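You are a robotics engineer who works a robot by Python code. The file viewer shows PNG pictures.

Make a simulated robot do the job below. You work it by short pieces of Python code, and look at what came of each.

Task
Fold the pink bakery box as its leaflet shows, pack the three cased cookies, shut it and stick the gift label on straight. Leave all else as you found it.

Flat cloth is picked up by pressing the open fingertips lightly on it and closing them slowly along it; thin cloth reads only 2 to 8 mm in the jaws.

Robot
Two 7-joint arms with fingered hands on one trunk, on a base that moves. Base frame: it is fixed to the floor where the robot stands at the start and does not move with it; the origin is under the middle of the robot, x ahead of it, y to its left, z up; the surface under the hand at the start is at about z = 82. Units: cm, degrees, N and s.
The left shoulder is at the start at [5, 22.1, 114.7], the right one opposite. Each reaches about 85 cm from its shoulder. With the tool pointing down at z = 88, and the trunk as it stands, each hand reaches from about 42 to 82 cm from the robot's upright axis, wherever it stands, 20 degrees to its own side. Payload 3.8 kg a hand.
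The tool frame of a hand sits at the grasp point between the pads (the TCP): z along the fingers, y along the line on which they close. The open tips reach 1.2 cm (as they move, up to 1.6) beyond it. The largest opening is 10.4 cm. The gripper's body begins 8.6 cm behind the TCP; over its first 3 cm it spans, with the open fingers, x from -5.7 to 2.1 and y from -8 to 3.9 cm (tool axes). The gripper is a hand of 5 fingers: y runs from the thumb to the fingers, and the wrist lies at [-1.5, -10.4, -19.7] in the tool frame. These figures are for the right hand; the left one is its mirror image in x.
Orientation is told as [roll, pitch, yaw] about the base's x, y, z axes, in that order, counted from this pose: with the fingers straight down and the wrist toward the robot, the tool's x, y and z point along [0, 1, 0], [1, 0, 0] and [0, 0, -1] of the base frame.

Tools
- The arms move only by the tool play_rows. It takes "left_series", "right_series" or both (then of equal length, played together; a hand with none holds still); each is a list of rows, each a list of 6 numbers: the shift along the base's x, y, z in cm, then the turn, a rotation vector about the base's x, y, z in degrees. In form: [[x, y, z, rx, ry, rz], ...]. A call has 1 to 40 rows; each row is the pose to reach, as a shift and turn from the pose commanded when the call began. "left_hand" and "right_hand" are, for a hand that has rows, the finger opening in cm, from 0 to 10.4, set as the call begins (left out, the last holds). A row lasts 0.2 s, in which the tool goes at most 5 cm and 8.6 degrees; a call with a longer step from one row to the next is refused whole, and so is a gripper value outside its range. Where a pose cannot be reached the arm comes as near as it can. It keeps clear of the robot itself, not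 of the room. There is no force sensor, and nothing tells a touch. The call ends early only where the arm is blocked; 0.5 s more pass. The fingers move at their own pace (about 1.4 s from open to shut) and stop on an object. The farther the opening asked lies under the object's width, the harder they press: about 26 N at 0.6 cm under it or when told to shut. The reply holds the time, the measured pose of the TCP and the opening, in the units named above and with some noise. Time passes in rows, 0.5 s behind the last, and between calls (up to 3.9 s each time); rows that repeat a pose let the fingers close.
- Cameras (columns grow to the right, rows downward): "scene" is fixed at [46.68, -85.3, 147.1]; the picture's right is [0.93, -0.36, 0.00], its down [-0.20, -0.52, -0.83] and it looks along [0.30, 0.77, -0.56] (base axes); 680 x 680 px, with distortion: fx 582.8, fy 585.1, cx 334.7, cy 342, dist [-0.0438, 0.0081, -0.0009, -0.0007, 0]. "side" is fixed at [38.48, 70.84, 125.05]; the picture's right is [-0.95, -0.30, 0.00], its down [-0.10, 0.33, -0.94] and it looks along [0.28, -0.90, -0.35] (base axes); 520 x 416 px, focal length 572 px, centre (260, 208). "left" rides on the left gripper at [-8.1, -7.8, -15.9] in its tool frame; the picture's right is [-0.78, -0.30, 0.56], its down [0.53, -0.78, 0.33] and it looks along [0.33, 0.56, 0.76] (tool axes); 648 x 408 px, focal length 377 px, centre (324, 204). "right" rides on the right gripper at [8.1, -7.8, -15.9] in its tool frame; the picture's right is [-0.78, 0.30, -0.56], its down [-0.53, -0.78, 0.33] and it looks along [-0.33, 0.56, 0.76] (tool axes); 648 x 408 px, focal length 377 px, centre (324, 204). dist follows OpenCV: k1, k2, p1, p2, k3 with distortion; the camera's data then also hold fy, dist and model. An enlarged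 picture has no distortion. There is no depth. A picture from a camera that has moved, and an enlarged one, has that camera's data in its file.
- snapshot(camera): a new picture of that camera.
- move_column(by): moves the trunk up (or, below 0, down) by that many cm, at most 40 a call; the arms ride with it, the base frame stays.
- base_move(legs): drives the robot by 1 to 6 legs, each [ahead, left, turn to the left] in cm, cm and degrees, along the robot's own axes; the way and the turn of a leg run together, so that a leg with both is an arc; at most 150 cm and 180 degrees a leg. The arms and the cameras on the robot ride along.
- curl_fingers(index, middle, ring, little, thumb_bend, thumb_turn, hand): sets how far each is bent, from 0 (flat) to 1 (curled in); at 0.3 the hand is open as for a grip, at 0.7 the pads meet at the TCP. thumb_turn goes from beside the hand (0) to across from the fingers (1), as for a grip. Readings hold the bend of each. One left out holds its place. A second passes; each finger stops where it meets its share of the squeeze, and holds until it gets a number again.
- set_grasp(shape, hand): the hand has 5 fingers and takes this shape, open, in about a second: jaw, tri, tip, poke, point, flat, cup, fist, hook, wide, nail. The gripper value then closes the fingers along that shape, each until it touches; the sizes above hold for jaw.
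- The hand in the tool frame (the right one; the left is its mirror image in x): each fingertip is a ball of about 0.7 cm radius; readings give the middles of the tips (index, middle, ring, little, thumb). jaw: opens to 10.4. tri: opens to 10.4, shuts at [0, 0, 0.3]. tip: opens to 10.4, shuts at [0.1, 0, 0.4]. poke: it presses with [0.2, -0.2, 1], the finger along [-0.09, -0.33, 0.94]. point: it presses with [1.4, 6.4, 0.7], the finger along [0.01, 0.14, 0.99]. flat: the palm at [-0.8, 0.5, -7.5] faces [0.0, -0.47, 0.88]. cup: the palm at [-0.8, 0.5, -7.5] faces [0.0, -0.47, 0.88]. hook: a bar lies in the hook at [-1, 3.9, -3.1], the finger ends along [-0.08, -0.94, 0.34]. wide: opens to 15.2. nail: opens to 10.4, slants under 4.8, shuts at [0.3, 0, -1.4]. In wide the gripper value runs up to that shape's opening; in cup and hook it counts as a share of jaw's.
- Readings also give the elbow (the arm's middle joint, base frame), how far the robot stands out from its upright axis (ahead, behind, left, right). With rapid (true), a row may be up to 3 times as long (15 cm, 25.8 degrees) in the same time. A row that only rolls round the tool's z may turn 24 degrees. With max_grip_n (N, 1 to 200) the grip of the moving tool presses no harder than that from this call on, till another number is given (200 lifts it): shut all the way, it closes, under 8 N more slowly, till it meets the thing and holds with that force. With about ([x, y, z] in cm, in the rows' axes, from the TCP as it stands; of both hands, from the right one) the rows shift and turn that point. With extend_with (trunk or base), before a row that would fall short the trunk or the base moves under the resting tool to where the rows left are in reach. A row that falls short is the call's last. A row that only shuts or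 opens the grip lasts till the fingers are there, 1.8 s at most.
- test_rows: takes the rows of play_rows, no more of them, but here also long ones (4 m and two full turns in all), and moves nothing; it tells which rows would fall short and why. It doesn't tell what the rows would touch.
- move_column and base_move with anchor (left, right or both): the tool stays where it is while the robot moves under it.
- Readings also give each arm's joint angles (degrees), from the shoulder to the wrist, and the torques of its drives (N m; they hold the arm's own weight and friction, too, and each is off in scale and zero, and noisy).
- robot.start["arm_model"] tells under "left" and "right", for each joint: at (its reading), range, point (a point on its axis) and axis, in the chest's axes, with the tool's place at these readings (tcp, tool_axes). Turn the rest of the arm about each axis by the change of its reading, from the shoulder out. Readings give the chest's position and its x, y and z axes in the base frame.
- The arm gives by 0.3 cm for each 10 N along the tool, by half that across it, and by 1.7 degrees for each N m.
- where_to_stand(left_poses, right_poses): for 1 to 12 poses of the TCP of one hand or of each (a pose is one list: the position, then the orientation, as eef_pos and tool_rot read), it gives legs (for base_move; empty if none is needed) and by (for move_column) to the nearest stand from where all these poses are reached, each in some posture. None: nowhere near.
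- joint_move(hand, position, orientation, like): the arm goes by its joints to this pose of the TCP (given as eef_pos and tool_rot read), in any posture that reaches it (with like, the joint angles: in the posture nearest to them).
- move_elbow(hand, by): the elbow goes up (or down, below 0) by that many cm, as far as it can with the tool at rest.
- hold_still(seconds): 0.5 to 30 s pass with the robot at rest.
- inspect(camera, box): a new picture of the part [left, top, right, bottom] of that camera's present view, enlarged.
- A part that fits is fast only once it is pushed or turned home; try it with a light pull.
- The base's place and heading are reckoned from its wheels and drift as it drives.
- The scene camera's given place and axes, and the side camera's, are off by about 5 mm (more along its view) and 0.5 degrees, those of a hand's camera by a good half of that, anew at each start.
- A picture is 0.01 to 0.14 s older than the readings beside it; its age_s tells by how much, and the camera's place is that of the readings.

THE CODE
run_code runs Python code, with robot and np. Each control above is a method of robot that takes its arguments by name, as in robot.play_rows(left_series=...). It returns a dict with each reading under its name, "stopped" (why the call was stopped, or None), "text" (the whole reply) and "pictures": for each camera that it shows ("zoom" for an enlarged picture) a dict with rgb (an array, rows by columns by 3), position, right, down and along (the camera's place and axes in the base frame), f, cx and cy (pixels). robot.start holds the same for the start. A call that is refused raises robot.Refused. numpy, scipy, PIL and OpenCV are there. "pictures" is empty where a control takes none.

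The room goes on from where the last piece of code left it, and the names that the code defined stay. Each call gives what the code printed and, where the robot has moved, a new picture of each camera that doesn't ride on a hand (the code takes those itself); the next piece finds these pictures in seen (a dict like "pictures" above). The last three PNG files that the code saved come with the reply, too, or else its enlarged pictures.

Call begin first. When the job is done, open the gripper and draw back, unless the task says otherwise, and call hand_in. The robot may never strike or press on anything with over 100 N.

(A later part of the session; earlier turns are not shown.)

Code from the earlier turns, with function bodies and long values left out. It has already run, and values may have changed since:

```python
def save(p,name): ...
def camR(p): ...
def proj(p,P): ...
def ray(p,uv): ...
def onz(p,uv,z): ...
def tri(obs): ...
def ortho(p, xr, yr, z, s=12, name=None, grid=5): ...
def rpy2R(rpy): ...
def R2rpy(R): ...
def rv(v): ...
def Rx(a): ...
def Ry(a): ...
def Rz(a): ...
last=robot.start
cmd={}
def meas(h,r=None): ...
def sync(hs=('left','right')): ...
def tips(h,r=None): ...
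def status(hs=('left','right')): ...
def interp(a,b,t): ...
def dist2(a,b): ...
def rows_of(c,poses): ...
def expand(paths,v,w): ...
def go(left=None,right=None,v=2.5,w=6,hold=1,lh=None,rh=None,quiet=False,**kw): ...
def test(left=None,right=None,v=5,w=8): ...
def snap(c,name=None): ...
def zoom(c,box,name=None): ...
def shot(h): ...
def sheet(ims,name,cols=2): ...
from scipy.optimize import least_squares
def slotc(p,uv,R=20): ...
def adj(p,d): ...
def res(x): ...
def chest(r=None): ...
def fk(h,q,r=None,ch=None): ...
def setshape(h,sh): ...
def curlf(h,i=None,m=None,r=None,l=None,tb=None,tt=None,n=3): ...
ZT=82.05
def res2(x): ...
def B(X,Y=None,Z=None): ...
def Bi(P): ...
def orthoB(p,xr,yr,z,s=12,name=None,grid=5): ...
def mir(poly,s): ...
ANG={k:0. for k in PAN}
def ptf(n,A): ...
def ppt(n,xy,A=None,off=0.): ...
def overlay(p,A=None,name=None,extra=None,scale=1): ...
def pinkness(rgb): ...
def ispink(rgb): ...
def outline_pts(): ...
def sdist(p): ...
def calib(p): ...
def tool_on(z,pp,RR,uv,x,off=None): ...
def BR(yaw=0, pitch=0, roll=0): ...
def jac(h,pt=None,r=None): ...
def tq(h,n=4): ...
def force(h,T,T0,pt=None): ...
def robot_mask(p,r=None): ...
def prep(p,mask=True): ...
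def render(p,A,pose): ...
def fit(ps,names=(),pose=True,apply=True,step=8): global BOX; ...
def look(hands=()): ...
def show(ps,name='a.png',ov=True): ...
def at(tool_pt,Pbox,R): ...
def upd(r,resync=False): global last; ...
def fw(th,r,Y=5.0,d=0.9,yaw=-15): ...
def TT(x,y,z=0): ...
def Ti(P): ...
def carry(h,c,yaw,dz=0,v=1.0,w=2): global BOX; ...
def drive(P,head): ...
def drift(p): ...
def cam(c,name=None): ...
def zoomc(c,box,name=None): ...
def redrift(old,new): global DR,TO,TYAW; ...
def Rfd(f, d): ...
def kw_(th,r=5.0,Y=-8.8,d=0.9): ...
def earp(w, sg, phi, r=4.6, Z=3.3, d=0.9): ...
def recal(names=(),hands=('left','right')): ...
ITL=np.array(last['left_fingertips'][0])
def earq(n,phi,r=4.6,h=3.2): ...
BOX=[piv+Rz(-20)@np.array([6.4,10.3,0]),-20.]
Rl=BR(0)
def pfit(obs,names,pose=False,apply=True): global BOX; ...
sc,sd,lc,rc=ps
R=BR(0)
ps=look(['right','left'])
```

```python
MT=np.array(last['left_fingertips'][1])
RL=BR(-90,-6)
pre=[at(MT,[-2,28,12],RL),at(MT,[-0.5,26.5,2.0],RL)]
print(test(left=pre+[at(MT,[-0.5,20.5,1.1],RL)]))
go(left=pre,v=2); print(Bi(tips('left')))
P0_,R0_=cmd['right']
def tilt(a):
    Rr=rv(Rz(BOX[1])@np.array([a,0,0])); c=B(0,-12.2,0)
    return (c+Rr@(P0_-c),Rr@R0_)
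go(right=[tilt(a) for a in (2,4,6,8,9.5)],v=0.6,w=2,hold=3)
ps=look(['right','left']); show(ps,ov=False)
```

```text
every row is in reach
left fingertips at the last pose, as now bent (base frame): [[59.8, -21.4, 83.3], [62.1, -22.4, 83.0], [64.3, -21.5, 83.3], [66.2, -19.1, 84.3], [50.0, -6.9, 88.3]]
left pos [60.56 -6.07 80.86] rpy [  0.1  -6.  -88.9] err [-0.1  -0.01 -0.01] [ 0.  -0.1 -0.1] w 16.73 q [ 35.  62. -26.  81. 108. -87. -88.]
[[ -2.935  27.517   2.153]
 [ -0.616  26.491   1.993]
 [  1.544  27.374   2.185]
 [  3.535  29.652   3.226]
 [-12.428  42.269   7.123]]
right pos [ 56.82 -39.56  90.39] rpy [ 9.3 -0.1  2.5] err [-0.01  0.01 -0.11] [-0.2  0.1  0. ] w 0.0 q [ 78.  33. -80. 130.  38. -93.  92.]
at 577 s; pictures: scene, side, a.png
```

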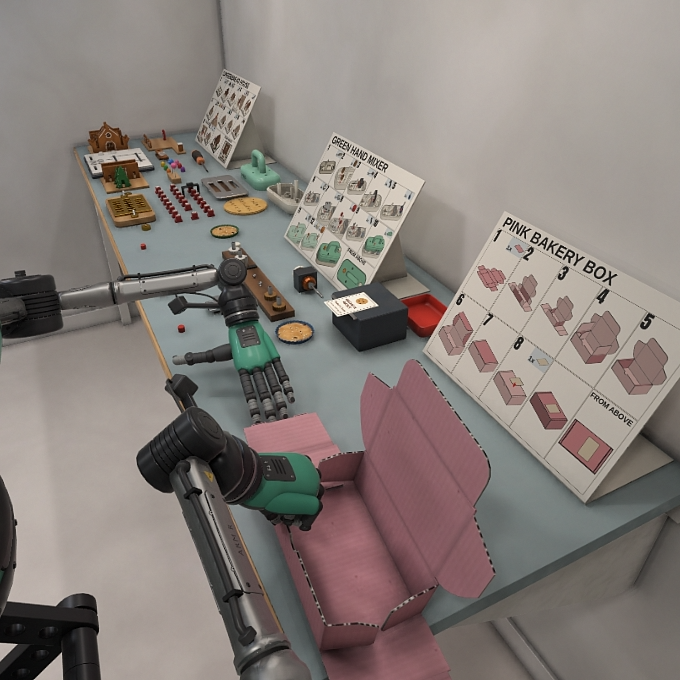

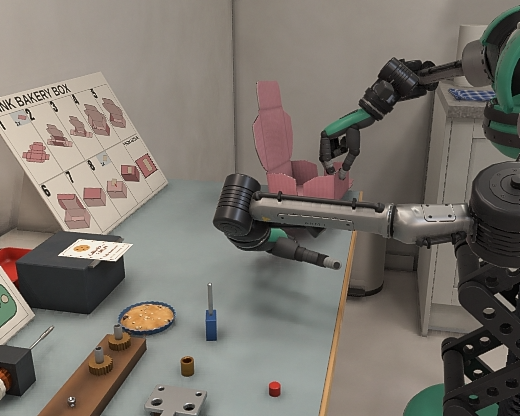

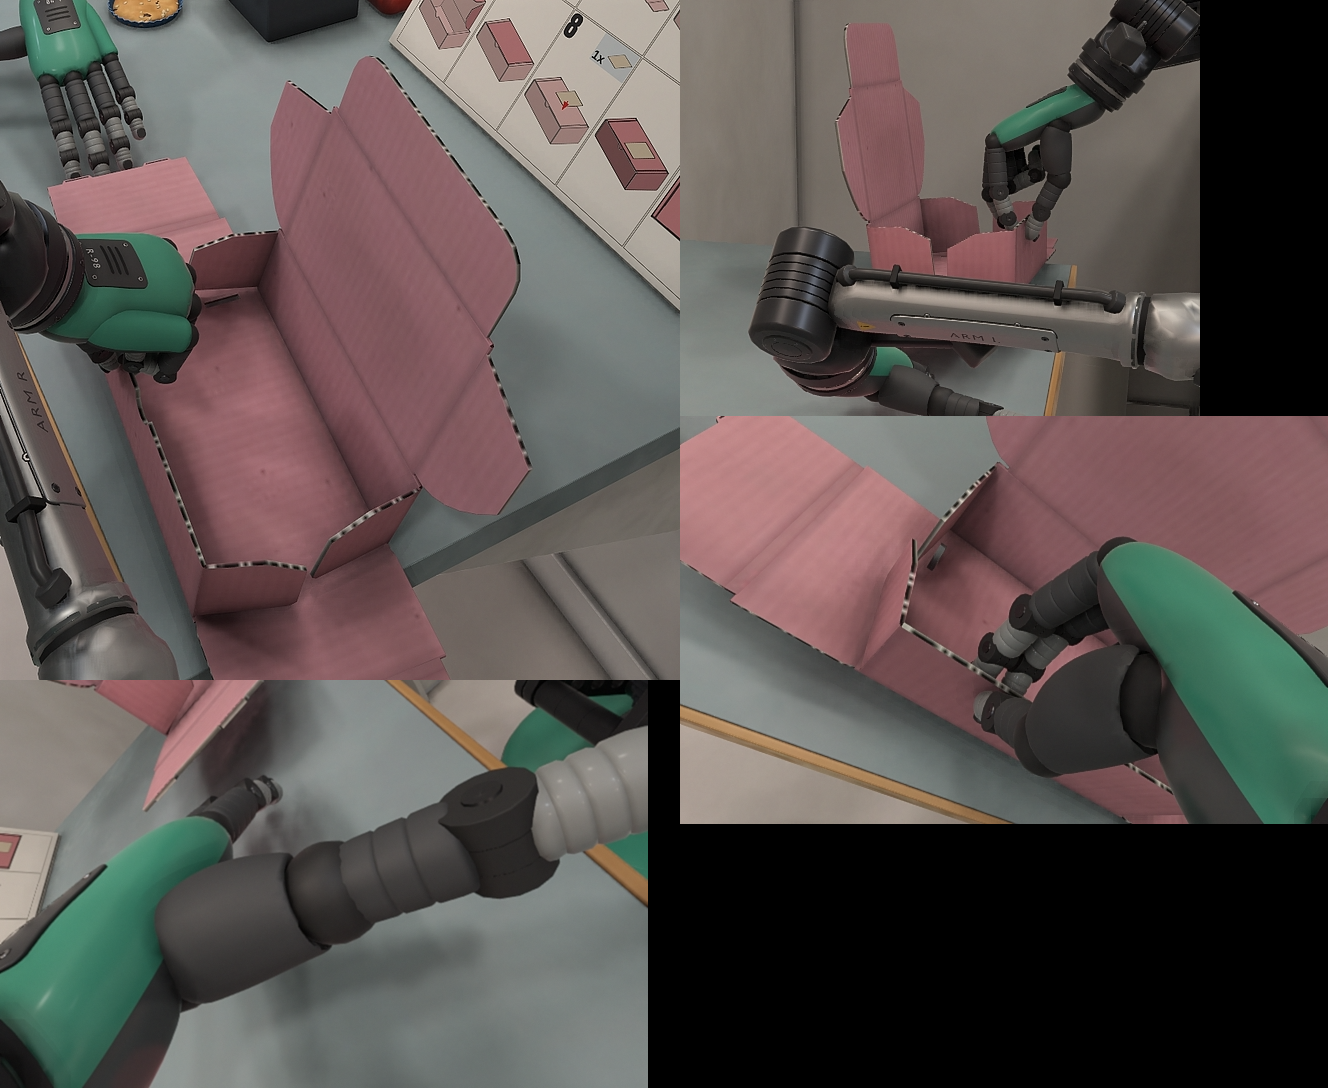

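```python
RL=BR(-90,-16)
go(left=[at(MT,[-0.5,23,1.5],BR(-90,-10)),at(MT,[-0.5,19.5,1.2],RL)],v=0.8,w=2)
go(right=[tilt(a) for a in (8,6,4,2,1)],v=0.5,w=2,hold=3)
go(right=(None,None),rh=4.5,hold=8,quiet=True)
go(right=(B(-6.3,3,13),BR(0)),v=1.5,quiet=True)
curlf('right',0.3,0.3,0.3,0.3,0.0,1.0,n=5)
Rl=BR(0)
go(right=(B(-5.4,-1.0,11),Rl),quiet=True)
ANG['OL']=10
ps=look(['right','left']); fit(ps,['K','OL'],apply=False); show(ps)
```

```text
left pos [ 60.95 -13.71  78.05] rpy [  0.  -15.9 -88.9] err [ 0.13  0.06 -0.27] [ 0.1  0.  -0.1] w 16.74 q [ 32.  55. -28.  82. 112. -81. -89.]
right pos [ 56.76 -38.41  87.98] rpy [0.9 0.1 2.5] err [-0.04  0.08 -0.11] [-0.1  0.1  0. ] w 0.0 q [ 79.  25. -84. 124.  36. -99.  91.]
right [0.3, 0.3, 0.3, 0.33, 0.04, 0.95] [[0.61, 5.83, 0.36], [-1.06, 5.91, 0.36], [-2.73, 5.91, -0.02], [-4.21, 5.46, -1.7], [0.21, -7.67, -0.57]]
pose [ 62.37 -44.77  -5.73] {'K': np.float64(82.4), 'OL': np.float64(18.2)}
at 594 s; pictures: scene, side, a.png
```

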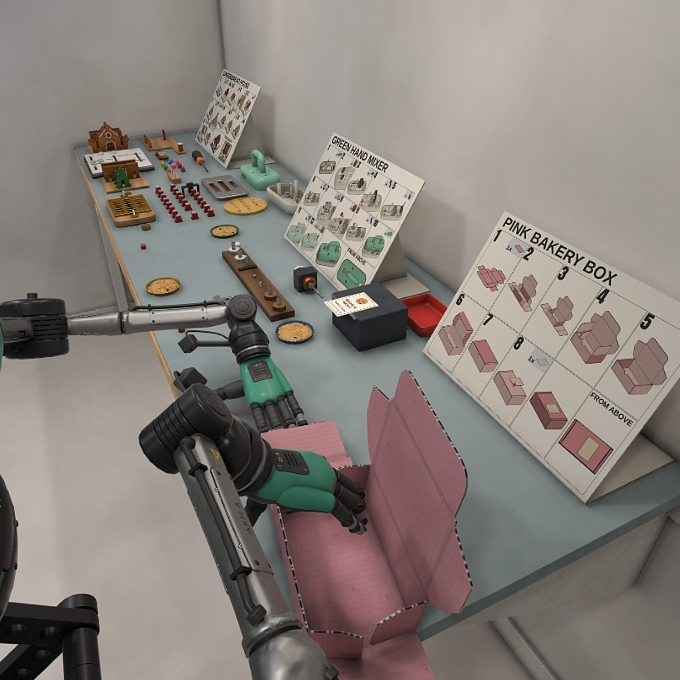

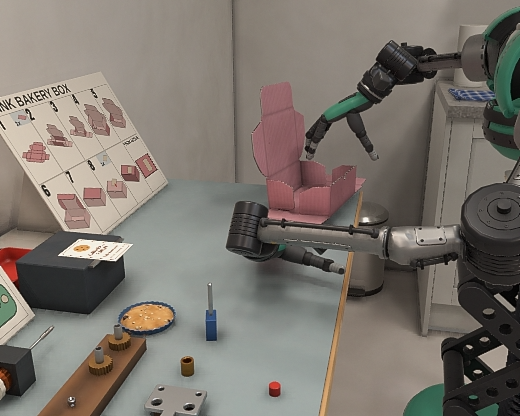

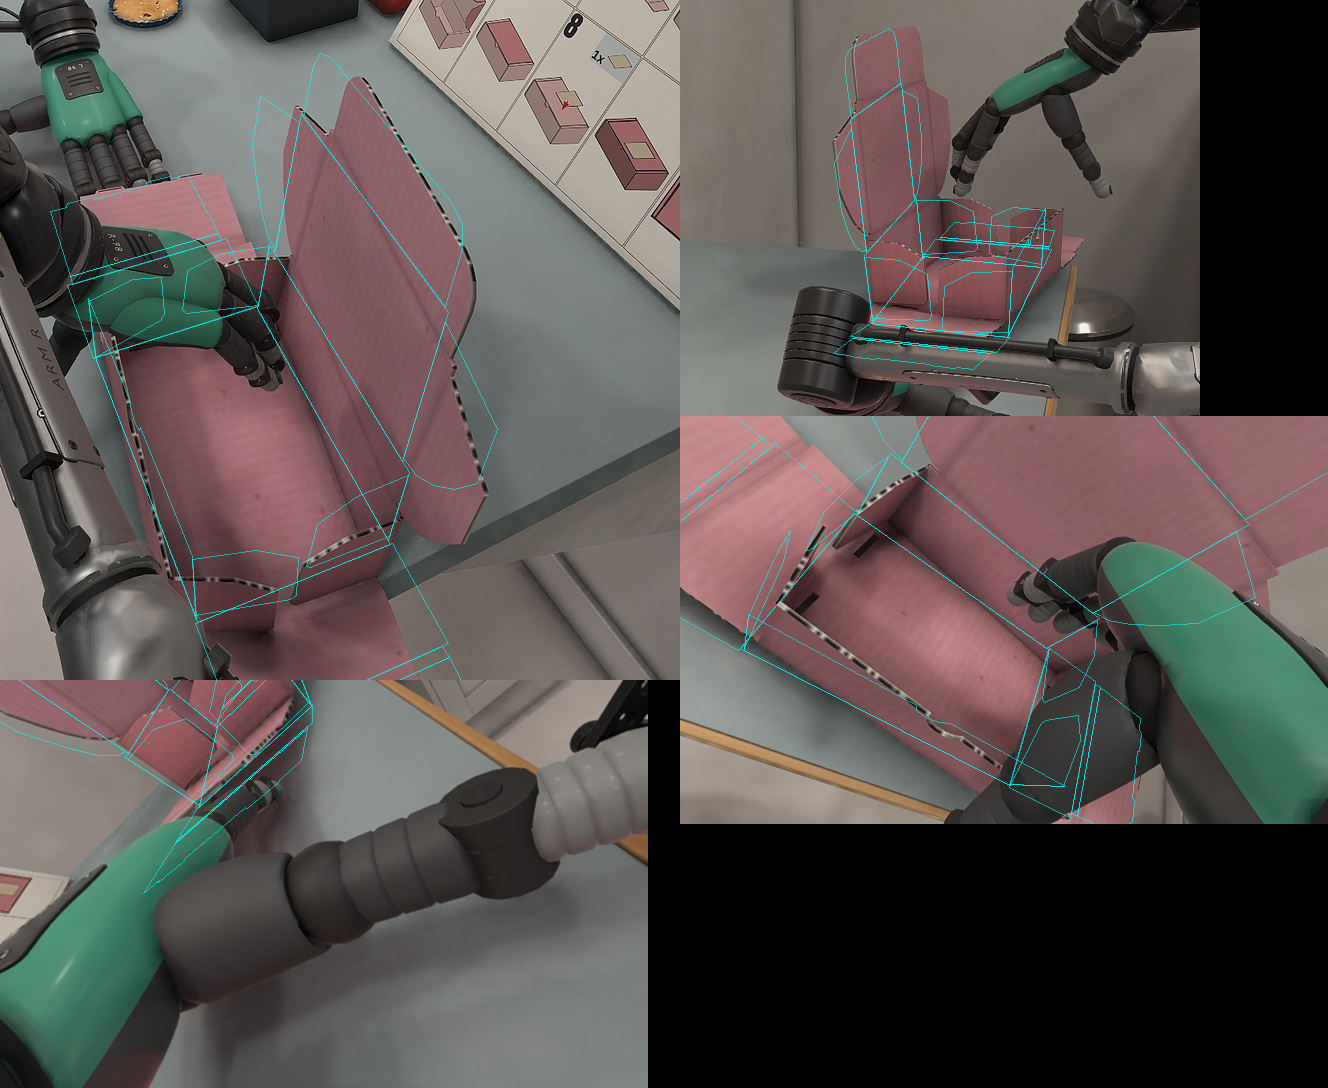

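```python
BOX=[np.array([62.4,-44.3,ZT]),-5.7]; Rl=BR(0)
go(right=[(B(-5.4,-0.8,9),Rl),(B(-5.4,-0.8,3.6),Rl)],v=1.5,quiet=True); T0=tq('right',2)
go(right=(B(-5.4,-0.8,0.2),Rl),v=0.4); print(force('right',tq('right',2),T0,tips('right')[1]),Bi(tips('right'))[:3].ravel())
ANG['F']=85; ANG['OL']=12
ps=look(['right','left']); fit(ps,['K','OL']); show(ps); print(Bi(tips('left')),Ti(BOX[0]))
```

```text
right pos [ 57.11 -44.56  83.28] rpy [ 0.1 -2.3 -6. ] err [ 0.16 -0.    1.03] [-0.1 -2.3 -0.3] w 12.03 q [ 78.  34. -93. 128.  29. -97. 100.]
[-3.22  -0.002 15.57 ] [ 0.439 -0.251  1.174  0.433 -1.971  1.164  0.492 -3.591  1.557]
pose [ 62.4  -43.95  -5.77] {'K': np.float64(83.0), 'OL': np.float64(12.6)}
[[ -4.915  21.304   1.218]
 [ -2.553  20.71    0.577]
 [ -0.414  21.649   1.226]
 [  1.265  24.299   1.857]
 [-16.218  35.422   3.475]] [ 9.597 11.133  0.   ]
at 601 s; pictures: scene, side, a.png
```

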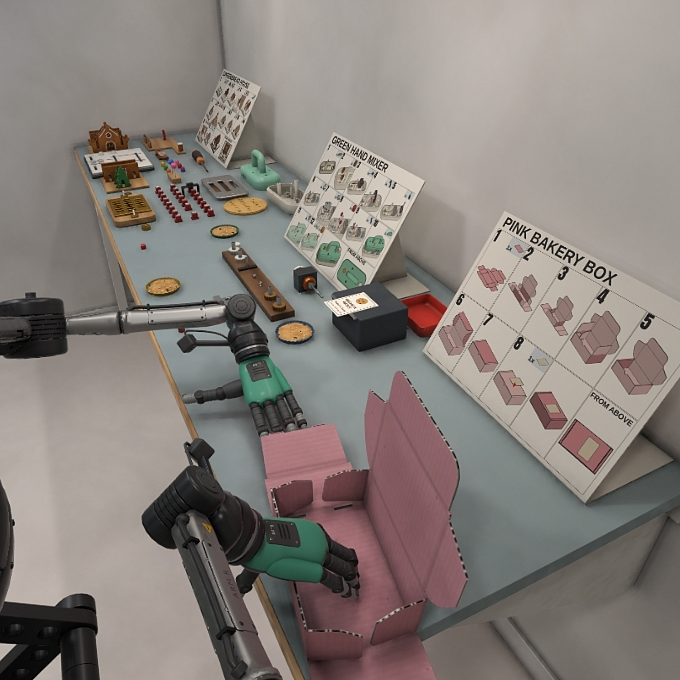

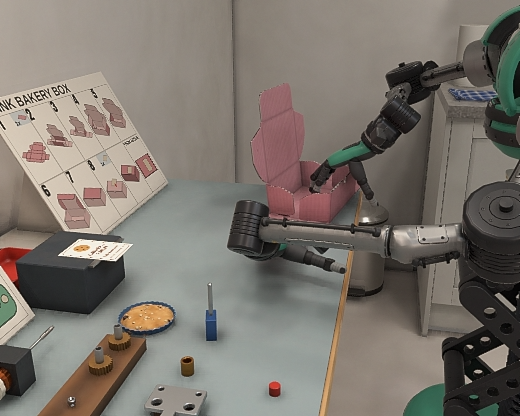

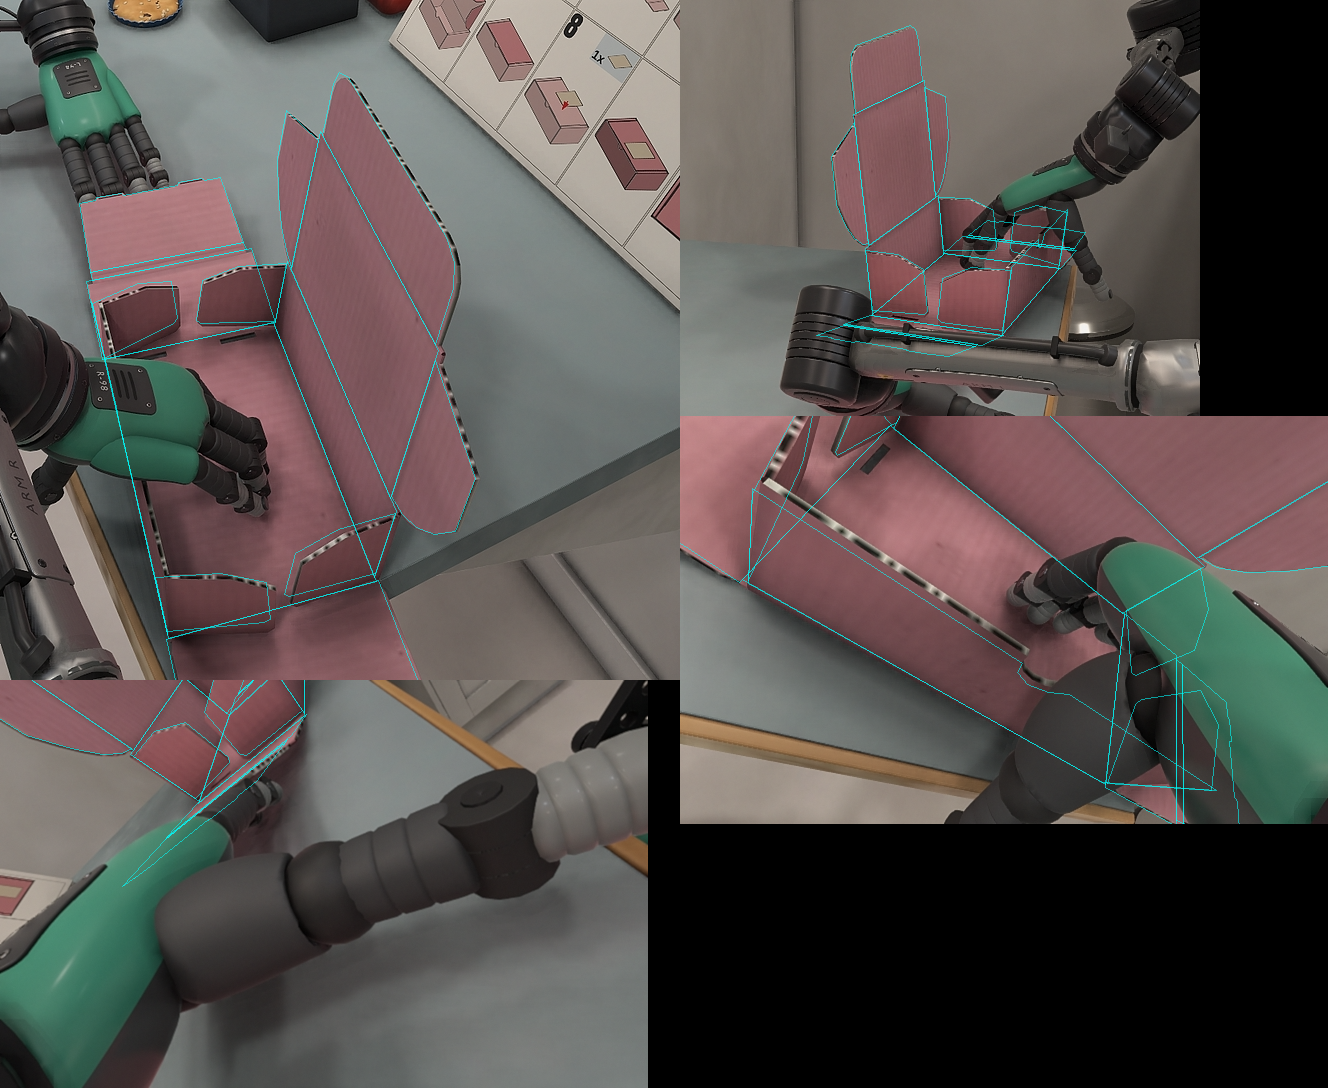

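```python
ANG['F']=88.5
def sw(sg,al,r,X=-0.5,d=0.9):
    t=np.radians(al); return np.array([X,sg*(10.3+r*np.cos(t)+d*np.sin(t)),0.2+r*np.sin(t)-d*np.cos(t)])
path=[at(MT,sw(1,a,10.3,X=np.interp(a,[10,30],[-2.5,-2.0])),BR(np.interp(a,[10,60],[-83,-86]),-16)) for a in range(10,71,4)]
print(test(left=path))
go(left=path,v=0.8,w=2,hold=4)
ANG['OL']=60; ANG['SL']=10; ANG['IL']=10
ps=look(['right','left']); fit(ps,['OL','SL','IL'],pose=False); show(ps)
```

```text
every row is in reach
left fingertips at the last pose, as now bent (base frame): [[59.6, -28.0, 91.6], [61.9, -29.0, 91.0], [64.1, -28.3, 91.6], [66.2, -25.9, 92.2], [50.6, -12.3, 93.9]]
left pos [ 60.99 -19.5   86.59] rpy [  0.2 -16.  -92.1] err [-0.06 -0.03 -0.1 ] [-0.  -0.2 -0.3] w 16.78 q [ 39.  55. -27.  94. 111. -84. -74.]
pose [ 62.4  -43.95  -5.77] {'OL': np.float64(67.7), 'SL': np.float64(-10.6), 'IL': np.float64(9.1)}
at 606 s; pictures: scene, side, a.png
```

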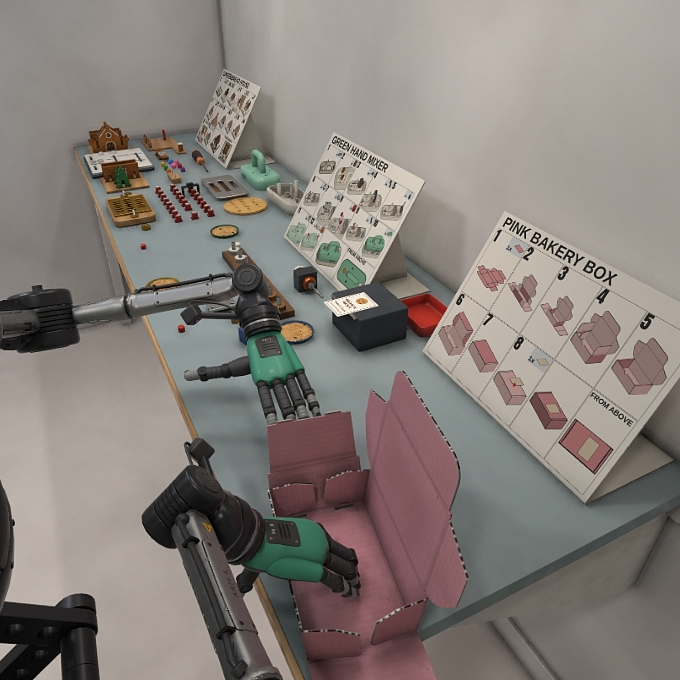

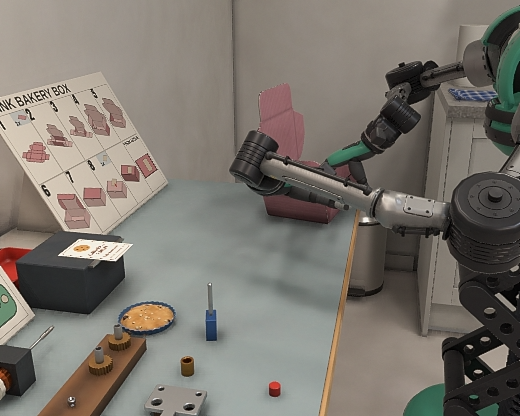

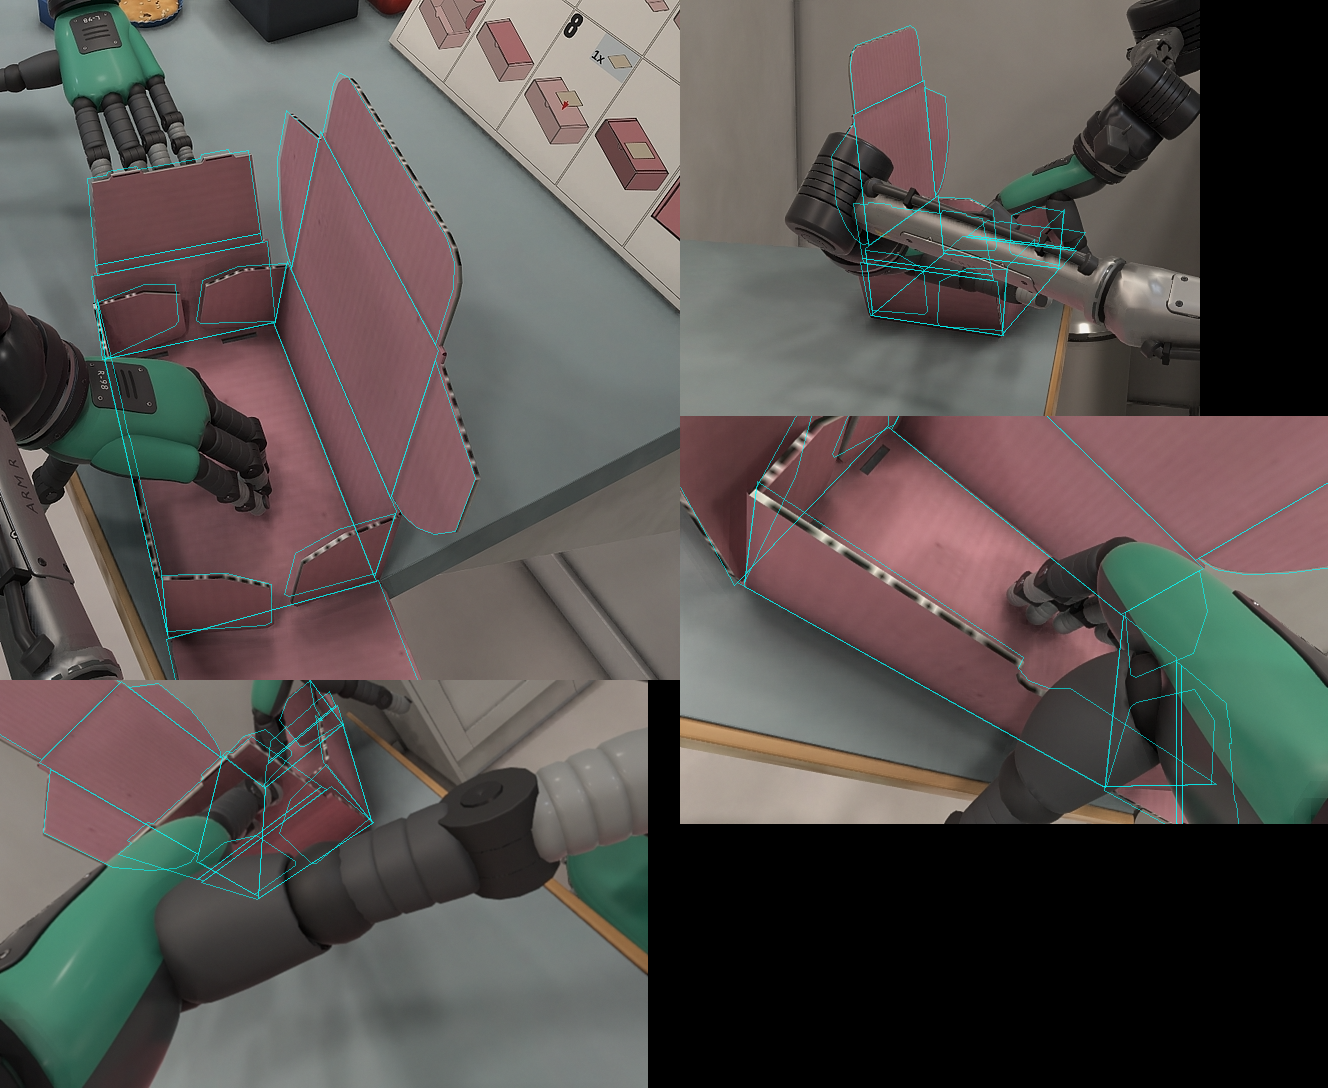

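```python
RL=BR(-88,-16)
path=[at(MT,sw(1,a,10.3,X=-1.5),RL) for a in range(66,21,-6)]+[at(MT,sw(1,24,5.6,X=-0.5),RL)]
go(left=path,v=1.0,w=2,quiet=True)
path=[at(MT,sw(1,a,5.4),RL) for a in list(range(28,89,5))+[91]]
go(left=path,v=0.6,w=2,hold=5); print(Bi(tips('left'))[1])
ANG.update(OL=89,SL=2,IL=2,FeL=89,KeL=89)
ps=look(['right','left']); show(ps)
```

```text
left pos [ 62.68 -22.95  82.69] rpy [  0.  -15.9 -93.4] err [ 0.15  0.2  -0.04] [ 0.1 -0.   0.4] w 16.84 q [ 41.  47. -32.  89. 106. -82. -76.]
[-0.617 11.123  5.721]
at 615 s; pictures: scene, side, a.png
```

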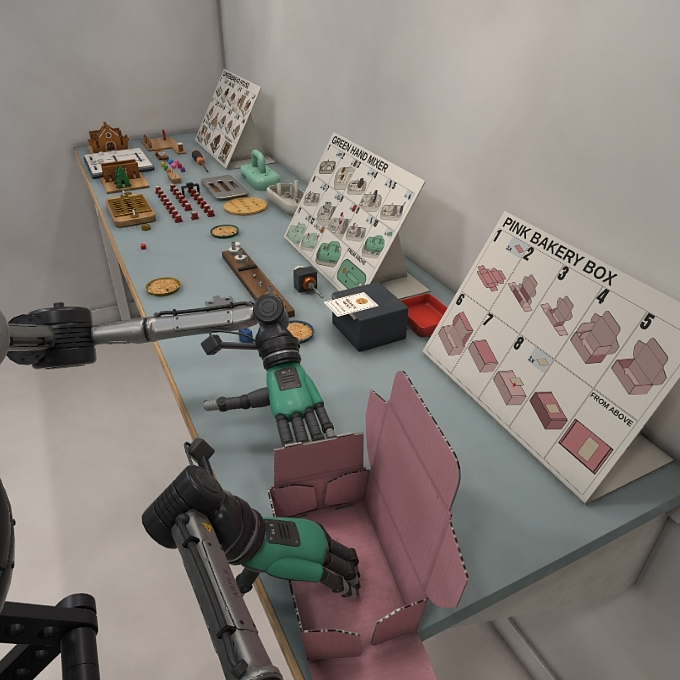

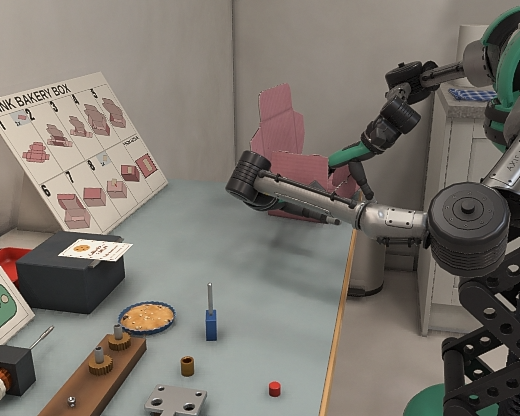

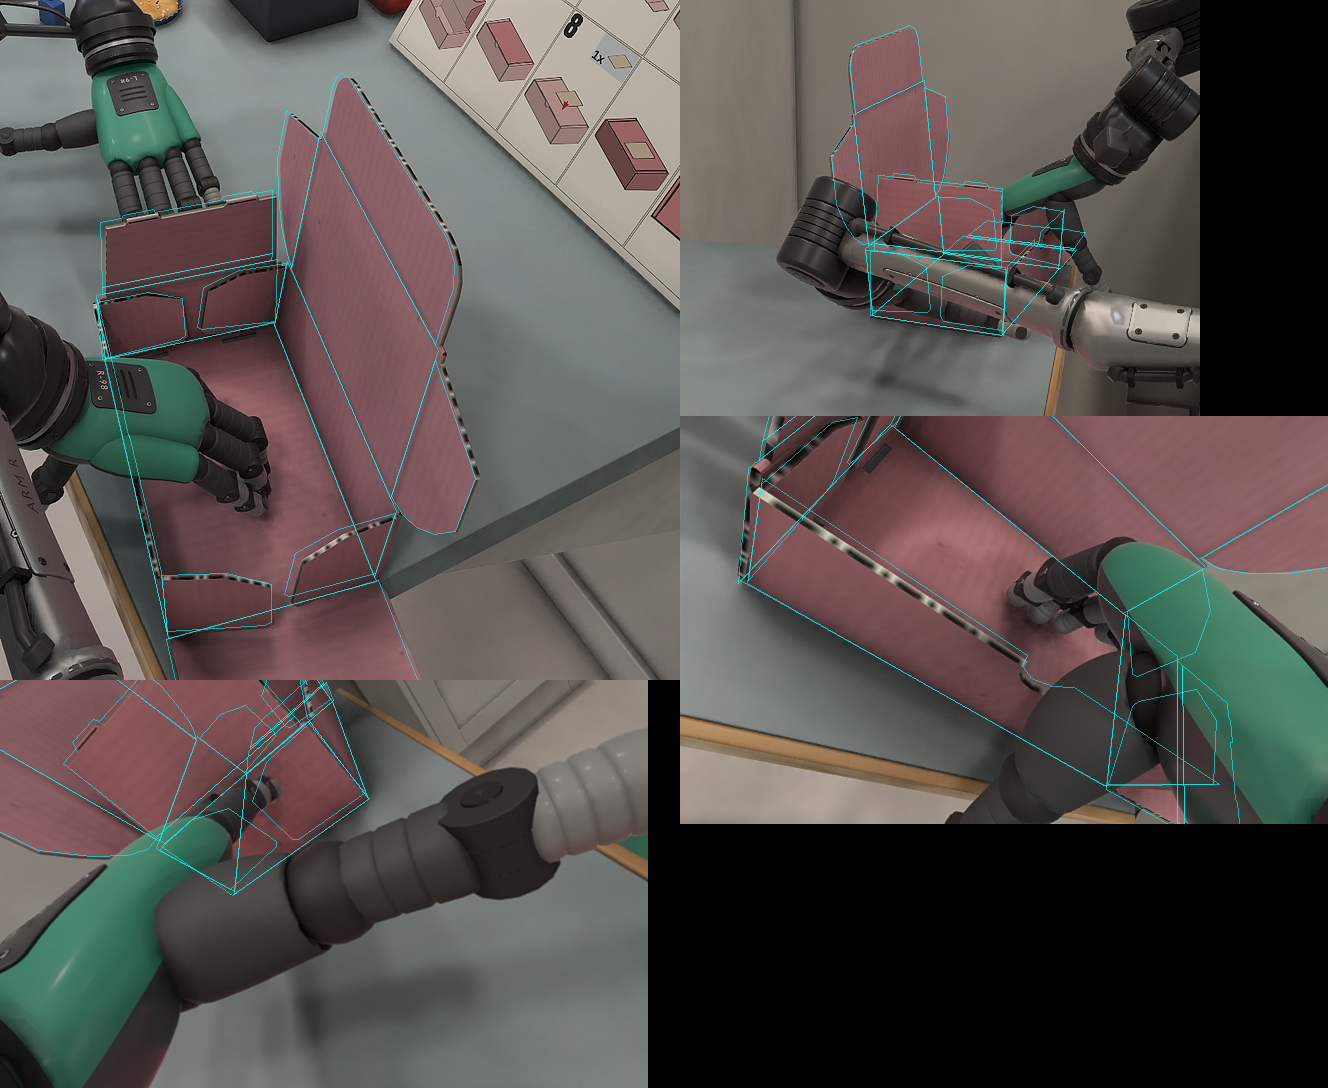

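```python
go(left=[at(MT,sw(1,a,5.4),RL) for a in range(85,44,-8)]+[at(MT,[-0.5,24,5],RL),at(MT,[-4,25,19],BR(-70,0))],v=1.2,w=3,quiet=True)
go(right=(B(-5.4,-0.8,2.6),Rl),v=0.5,quiet=True)
go(right=[(B(-5.4,-0.8,12),Rl),(B(-7,-14,14),BR(25)),(B(-3,-32,12),BR(65))],v=2)
curlf('left',0.3,0.3,0.3,0.3,0.0,1.0,n=5)
curlf('right',0,0,0,0,0.3,1.0,n=5)
go(left=[(B(-8,18,22),BR(-35)),(B(-6,4,17),BR(0))],v=2)
ANG.update(OL=62,SL=0,IL=0,FeL=85,KeL=87)
ps=look(['left','right']); fit(ps,['K','OL']); show(ps)
```

```text
right pos [ 55.2  -51.95  95.13] rpy [-0.3  0.1  8.9] err [-1.   23.54  1.08] [ -0.3  -0.1 -50.3] w 12.07 q [ 89.  58. -76. 144.  55. -90.  76.]
left [0.33, 0.3, 0.3, 0.31, 0.0, 1.0] [[-0.53, 5.58, 0.39], [1.07, 5.89, 0.44], [2.77, 5.94, 0.01], [4.31, 5.62, -2.01], [-0.32, -7.79, -0.79]]
right [0.0, 0.0, 0.0, 0.0, 0.31, 0.99] [[1.25, 9.64, -2.39], [-1.14, 10.65, -1.91], [-3.28, 9.81, -2.42], [-5.37, 7.78, -3.94], [0.01, -5.87, 0.2]]
left pos [ 56.79 -39.43  98.78] rpy [ 0.   0.  -5.8] err [-0.04 -0.06 -0.27] [ 0.  0. -0.] w 11.99 q [  81.   32.  -64.  132.   50. -106.   75.]
pose [ 62.47 -44.01  -5.69] {'K': np.float64(83.0), 'OL': np.float64(59.5)}
at 638 s; pictures: scene, side, a.png
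```

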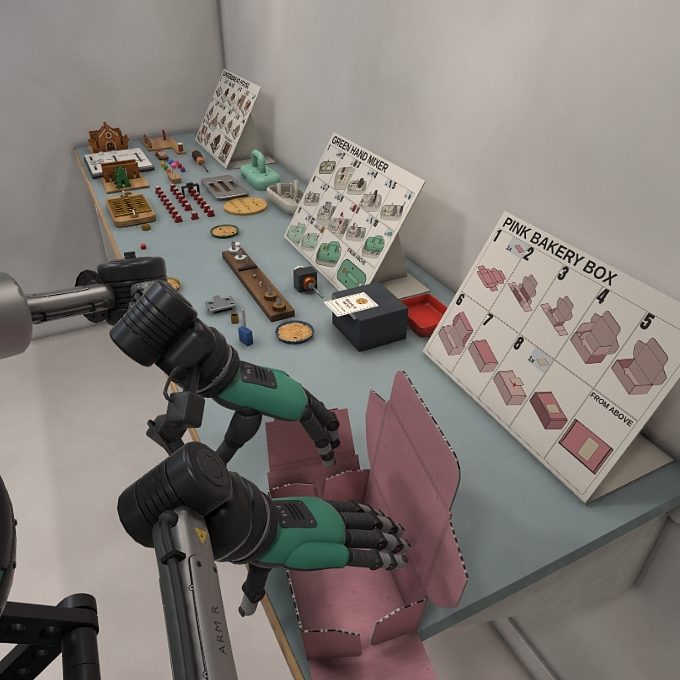

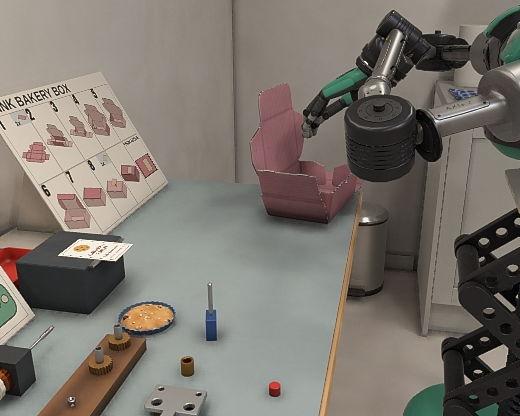

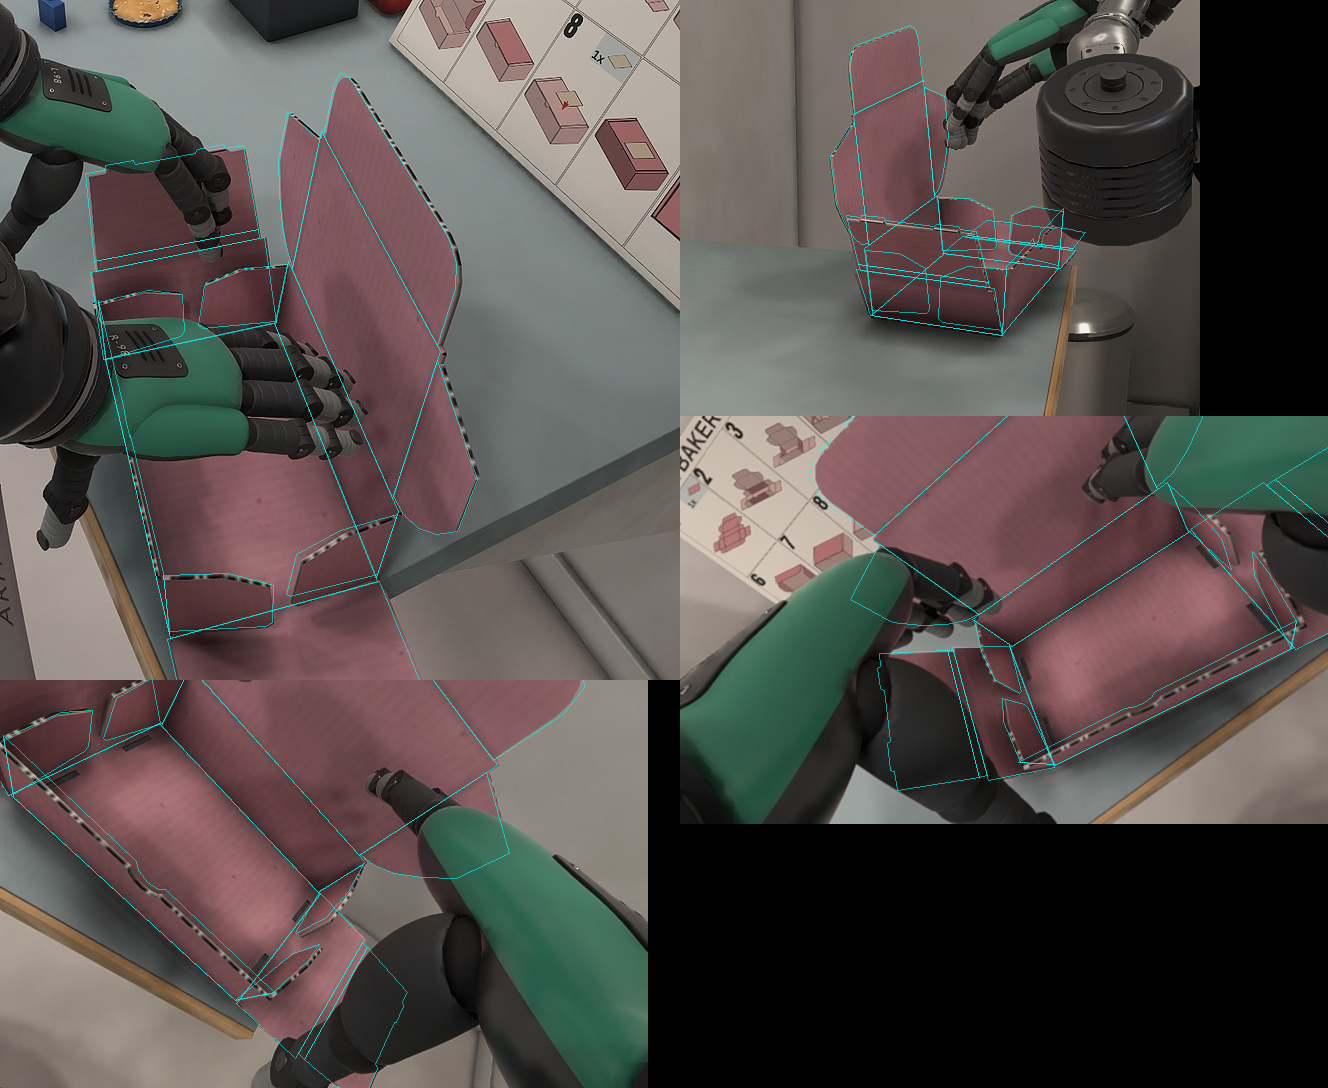

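```python
def go(left=None,right=None,v=2.5,w=6,hold=1,lh=None,rh=None,quiet=False,**kw):
    paths={}
    for h,x in (('left',left),('right',right)):
        if x is not None: paths[h]=[x] if isinstance(x,tuple) else list(x)
    P=expand(paths,v,w)
    n=len(next(iter(P.values()))); idx=np.unique(np.linspace(0,n-1,min(n,40)).round().astype(int))
    t=robot.test_rows(**{h+'_series':rows_of(cmd[h],[P[h][i] for i in idx]) for h in P})['text']
    if 'fall short' in t: raise RuntimeError('not moved: '+t.split('\n')[0])
    for h in P: P[h]+= [P[h][-1]]*hold
    n=len(next(iter(P.values())))
    for s in range(0,n,40):
        a={h+'_series':rows_of(cmd[h],P[h][s:s+40]) for h in P}
        if s==0:
            if lh is not None: a['left_hand']=lh
            if rh is not None: a['right_hand']=rh
        r=robot.play_rows(**a,**kw); upd(r)
        for h in P: cmd[h]=P[h][s:s+40][-1]
        if r['stopped'] or 'short' in r['text'] or any(dist2(cmd[h],meas(h))[0]>2.5 for h in P):
            status(tuple(P)); sync(tuple(P)); raise RuntimeError('ended early: '+str(r['stopped'])+' | '+' '.join(l for l in r['text'].split('\n') if not l.startswith(('left_','right_','chest','trunk','robot x','stands'))))
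    if not quiet: status(tuple(P))
    return True
sync(['right'])
MTR=np.array(last['right_fingertips'][1]); print(Bi(tips('right')))
go(right=at(MTR,[3,-10,16],BR(35,0)),v=1.5,w=4)
go(right=[at(MTR,[2,-18,16],BR(60,0)),at(MTR,[0,-28,10],BR(85,-15))],v=2)
```

```text
[[  2.592  -4.973  15.467]
 [  4.171  -7.034  14.997]
 [  3.898  -9.314  15.52 ]
 [  2.46  -11.839  17.054]
 [-12.107 -10.094  12.91 ]]
Traceback (most recent call last):
  File "code61", line 25, in <module>
    go(right=at(MTR,[3,-10,16],BR(35,0)),v=1.5,w=4)
    ~~^^^^^^^^^^^^^^^^^^^^^^^^^^^^^^^^^^^^^^^^^^^^^
  File "code61", line 9, in go
    if 'fall short' in t: raise RuntimeError('not moved: '+t.split('\n')[0])
                          ^^^^^^^^^^^^^^^^^^^^^^^^^^^^^^^^^^^^^^^^^^^^^^^^^^
RuntimeError: not moved: right hand would fall short: row 1, 2, 3, 4, 5, 6 (row 1: joint 4 at its end (1 is at the shoulder); short by 0.9 cm and 3.0 degrees; the last pose is in reach with the trunk moved by 5.0 cm; with extend_with the robot looks for a place from which the rows are in reach)
at 638 s; pictures: scene, side
```

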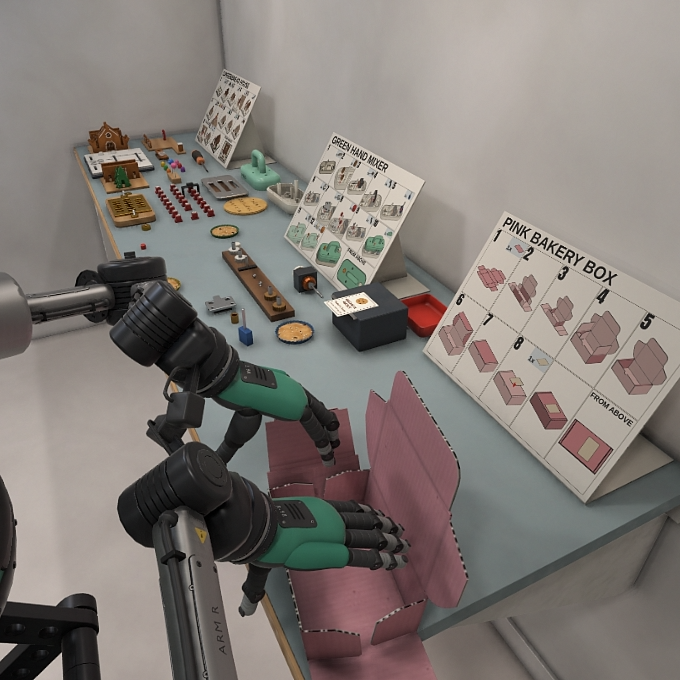

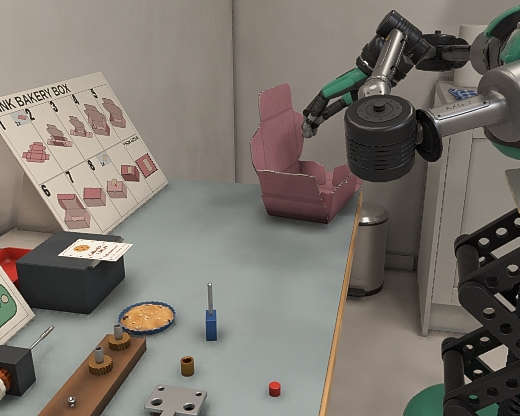

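```python
def wd(h,pose):
    _,_,pts,_=fk(h,last[h+'_joint angles']); sx=1 if h=='right' else -1
    return round(float(np.linalg.norm(pose[0]+pose[1]@np.array([-1.5*sx,-10.4,-19.7])-pts[1])),1)
path=[at(MTR,[4,-8,11.5],BR(20,18)),at(MTR,[4,-14,11],BR(50,15)),at(MTR,[1,-22,10],BR(75,5)),at(MTR,[0,-28,7],BR(88,-20))]
print([wd('right',p) for p in path])
go(right=path,v=1.5,w=4)
Rl=BR(0)
go(left=[(B(-5.4,1.0,12),Rl),(B(-5.4,1.0,2.4),Rl)],v=2,quiet=True); T0=tq('left',2)
go(left=(B(-5.4,1.0,0.3),Rl),v=0.4); print(force('left',tq('left',2),T0,tips('left')[1]),Bi(tips('left'))[:3].ravel())
RR=BR(90,-34)
go(right=[at(MTR,[0.5,-27,-2.5],RR),at(MTR,[0.5,-15.9,-2.3],RR)],v=1.5); print(Bi(tips('right')))
ps=look(['left','right']); show(ps)
```

```text
[30.8, 32.3, 38.0, 49.8]
right pos [ 57.35 -80.82  83.7 ] rpy [  0.1 -19.8  82.1] err [0.04 0.17 0.09] [-0.2  0.1 -0.2] w 14.3 q [  68.   88.  -83.   85.  152.  -72. -107.]
left pos [ 57.36 -42.4   83.3 ] rpy [ 0.1 -2.6 -5.3] err [0.17 0.07 0.95] [-0.1 -2.6  0.4] w 12.0 q [ 72.  31. -87. 125.  25. -90.  84.]
[-1.327  2.32  15.421] [0.411 0.445 0.973 0.608 2.026 0.915 0.733 3.805 1.384]
right pos [ 59.58 -67.35  72.24] rpy [  0.2 -34.   84.2] err [0.1  0.14 0.03] [0.  0.2 0. ] w 14.3 q [  30.   60.  -47.   74.  146.  -69. -113.]
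[[ -1.787 -16.86   -2.434]
 [  0.604 -15.755  -2.274]
 [  2.744 -16.736  -2.328]
 [  4.834 -19.269  -2.209]
 [ -0.578 -28.27  -13.258]]
at 655 s; pictures: scene, side, a.png
```

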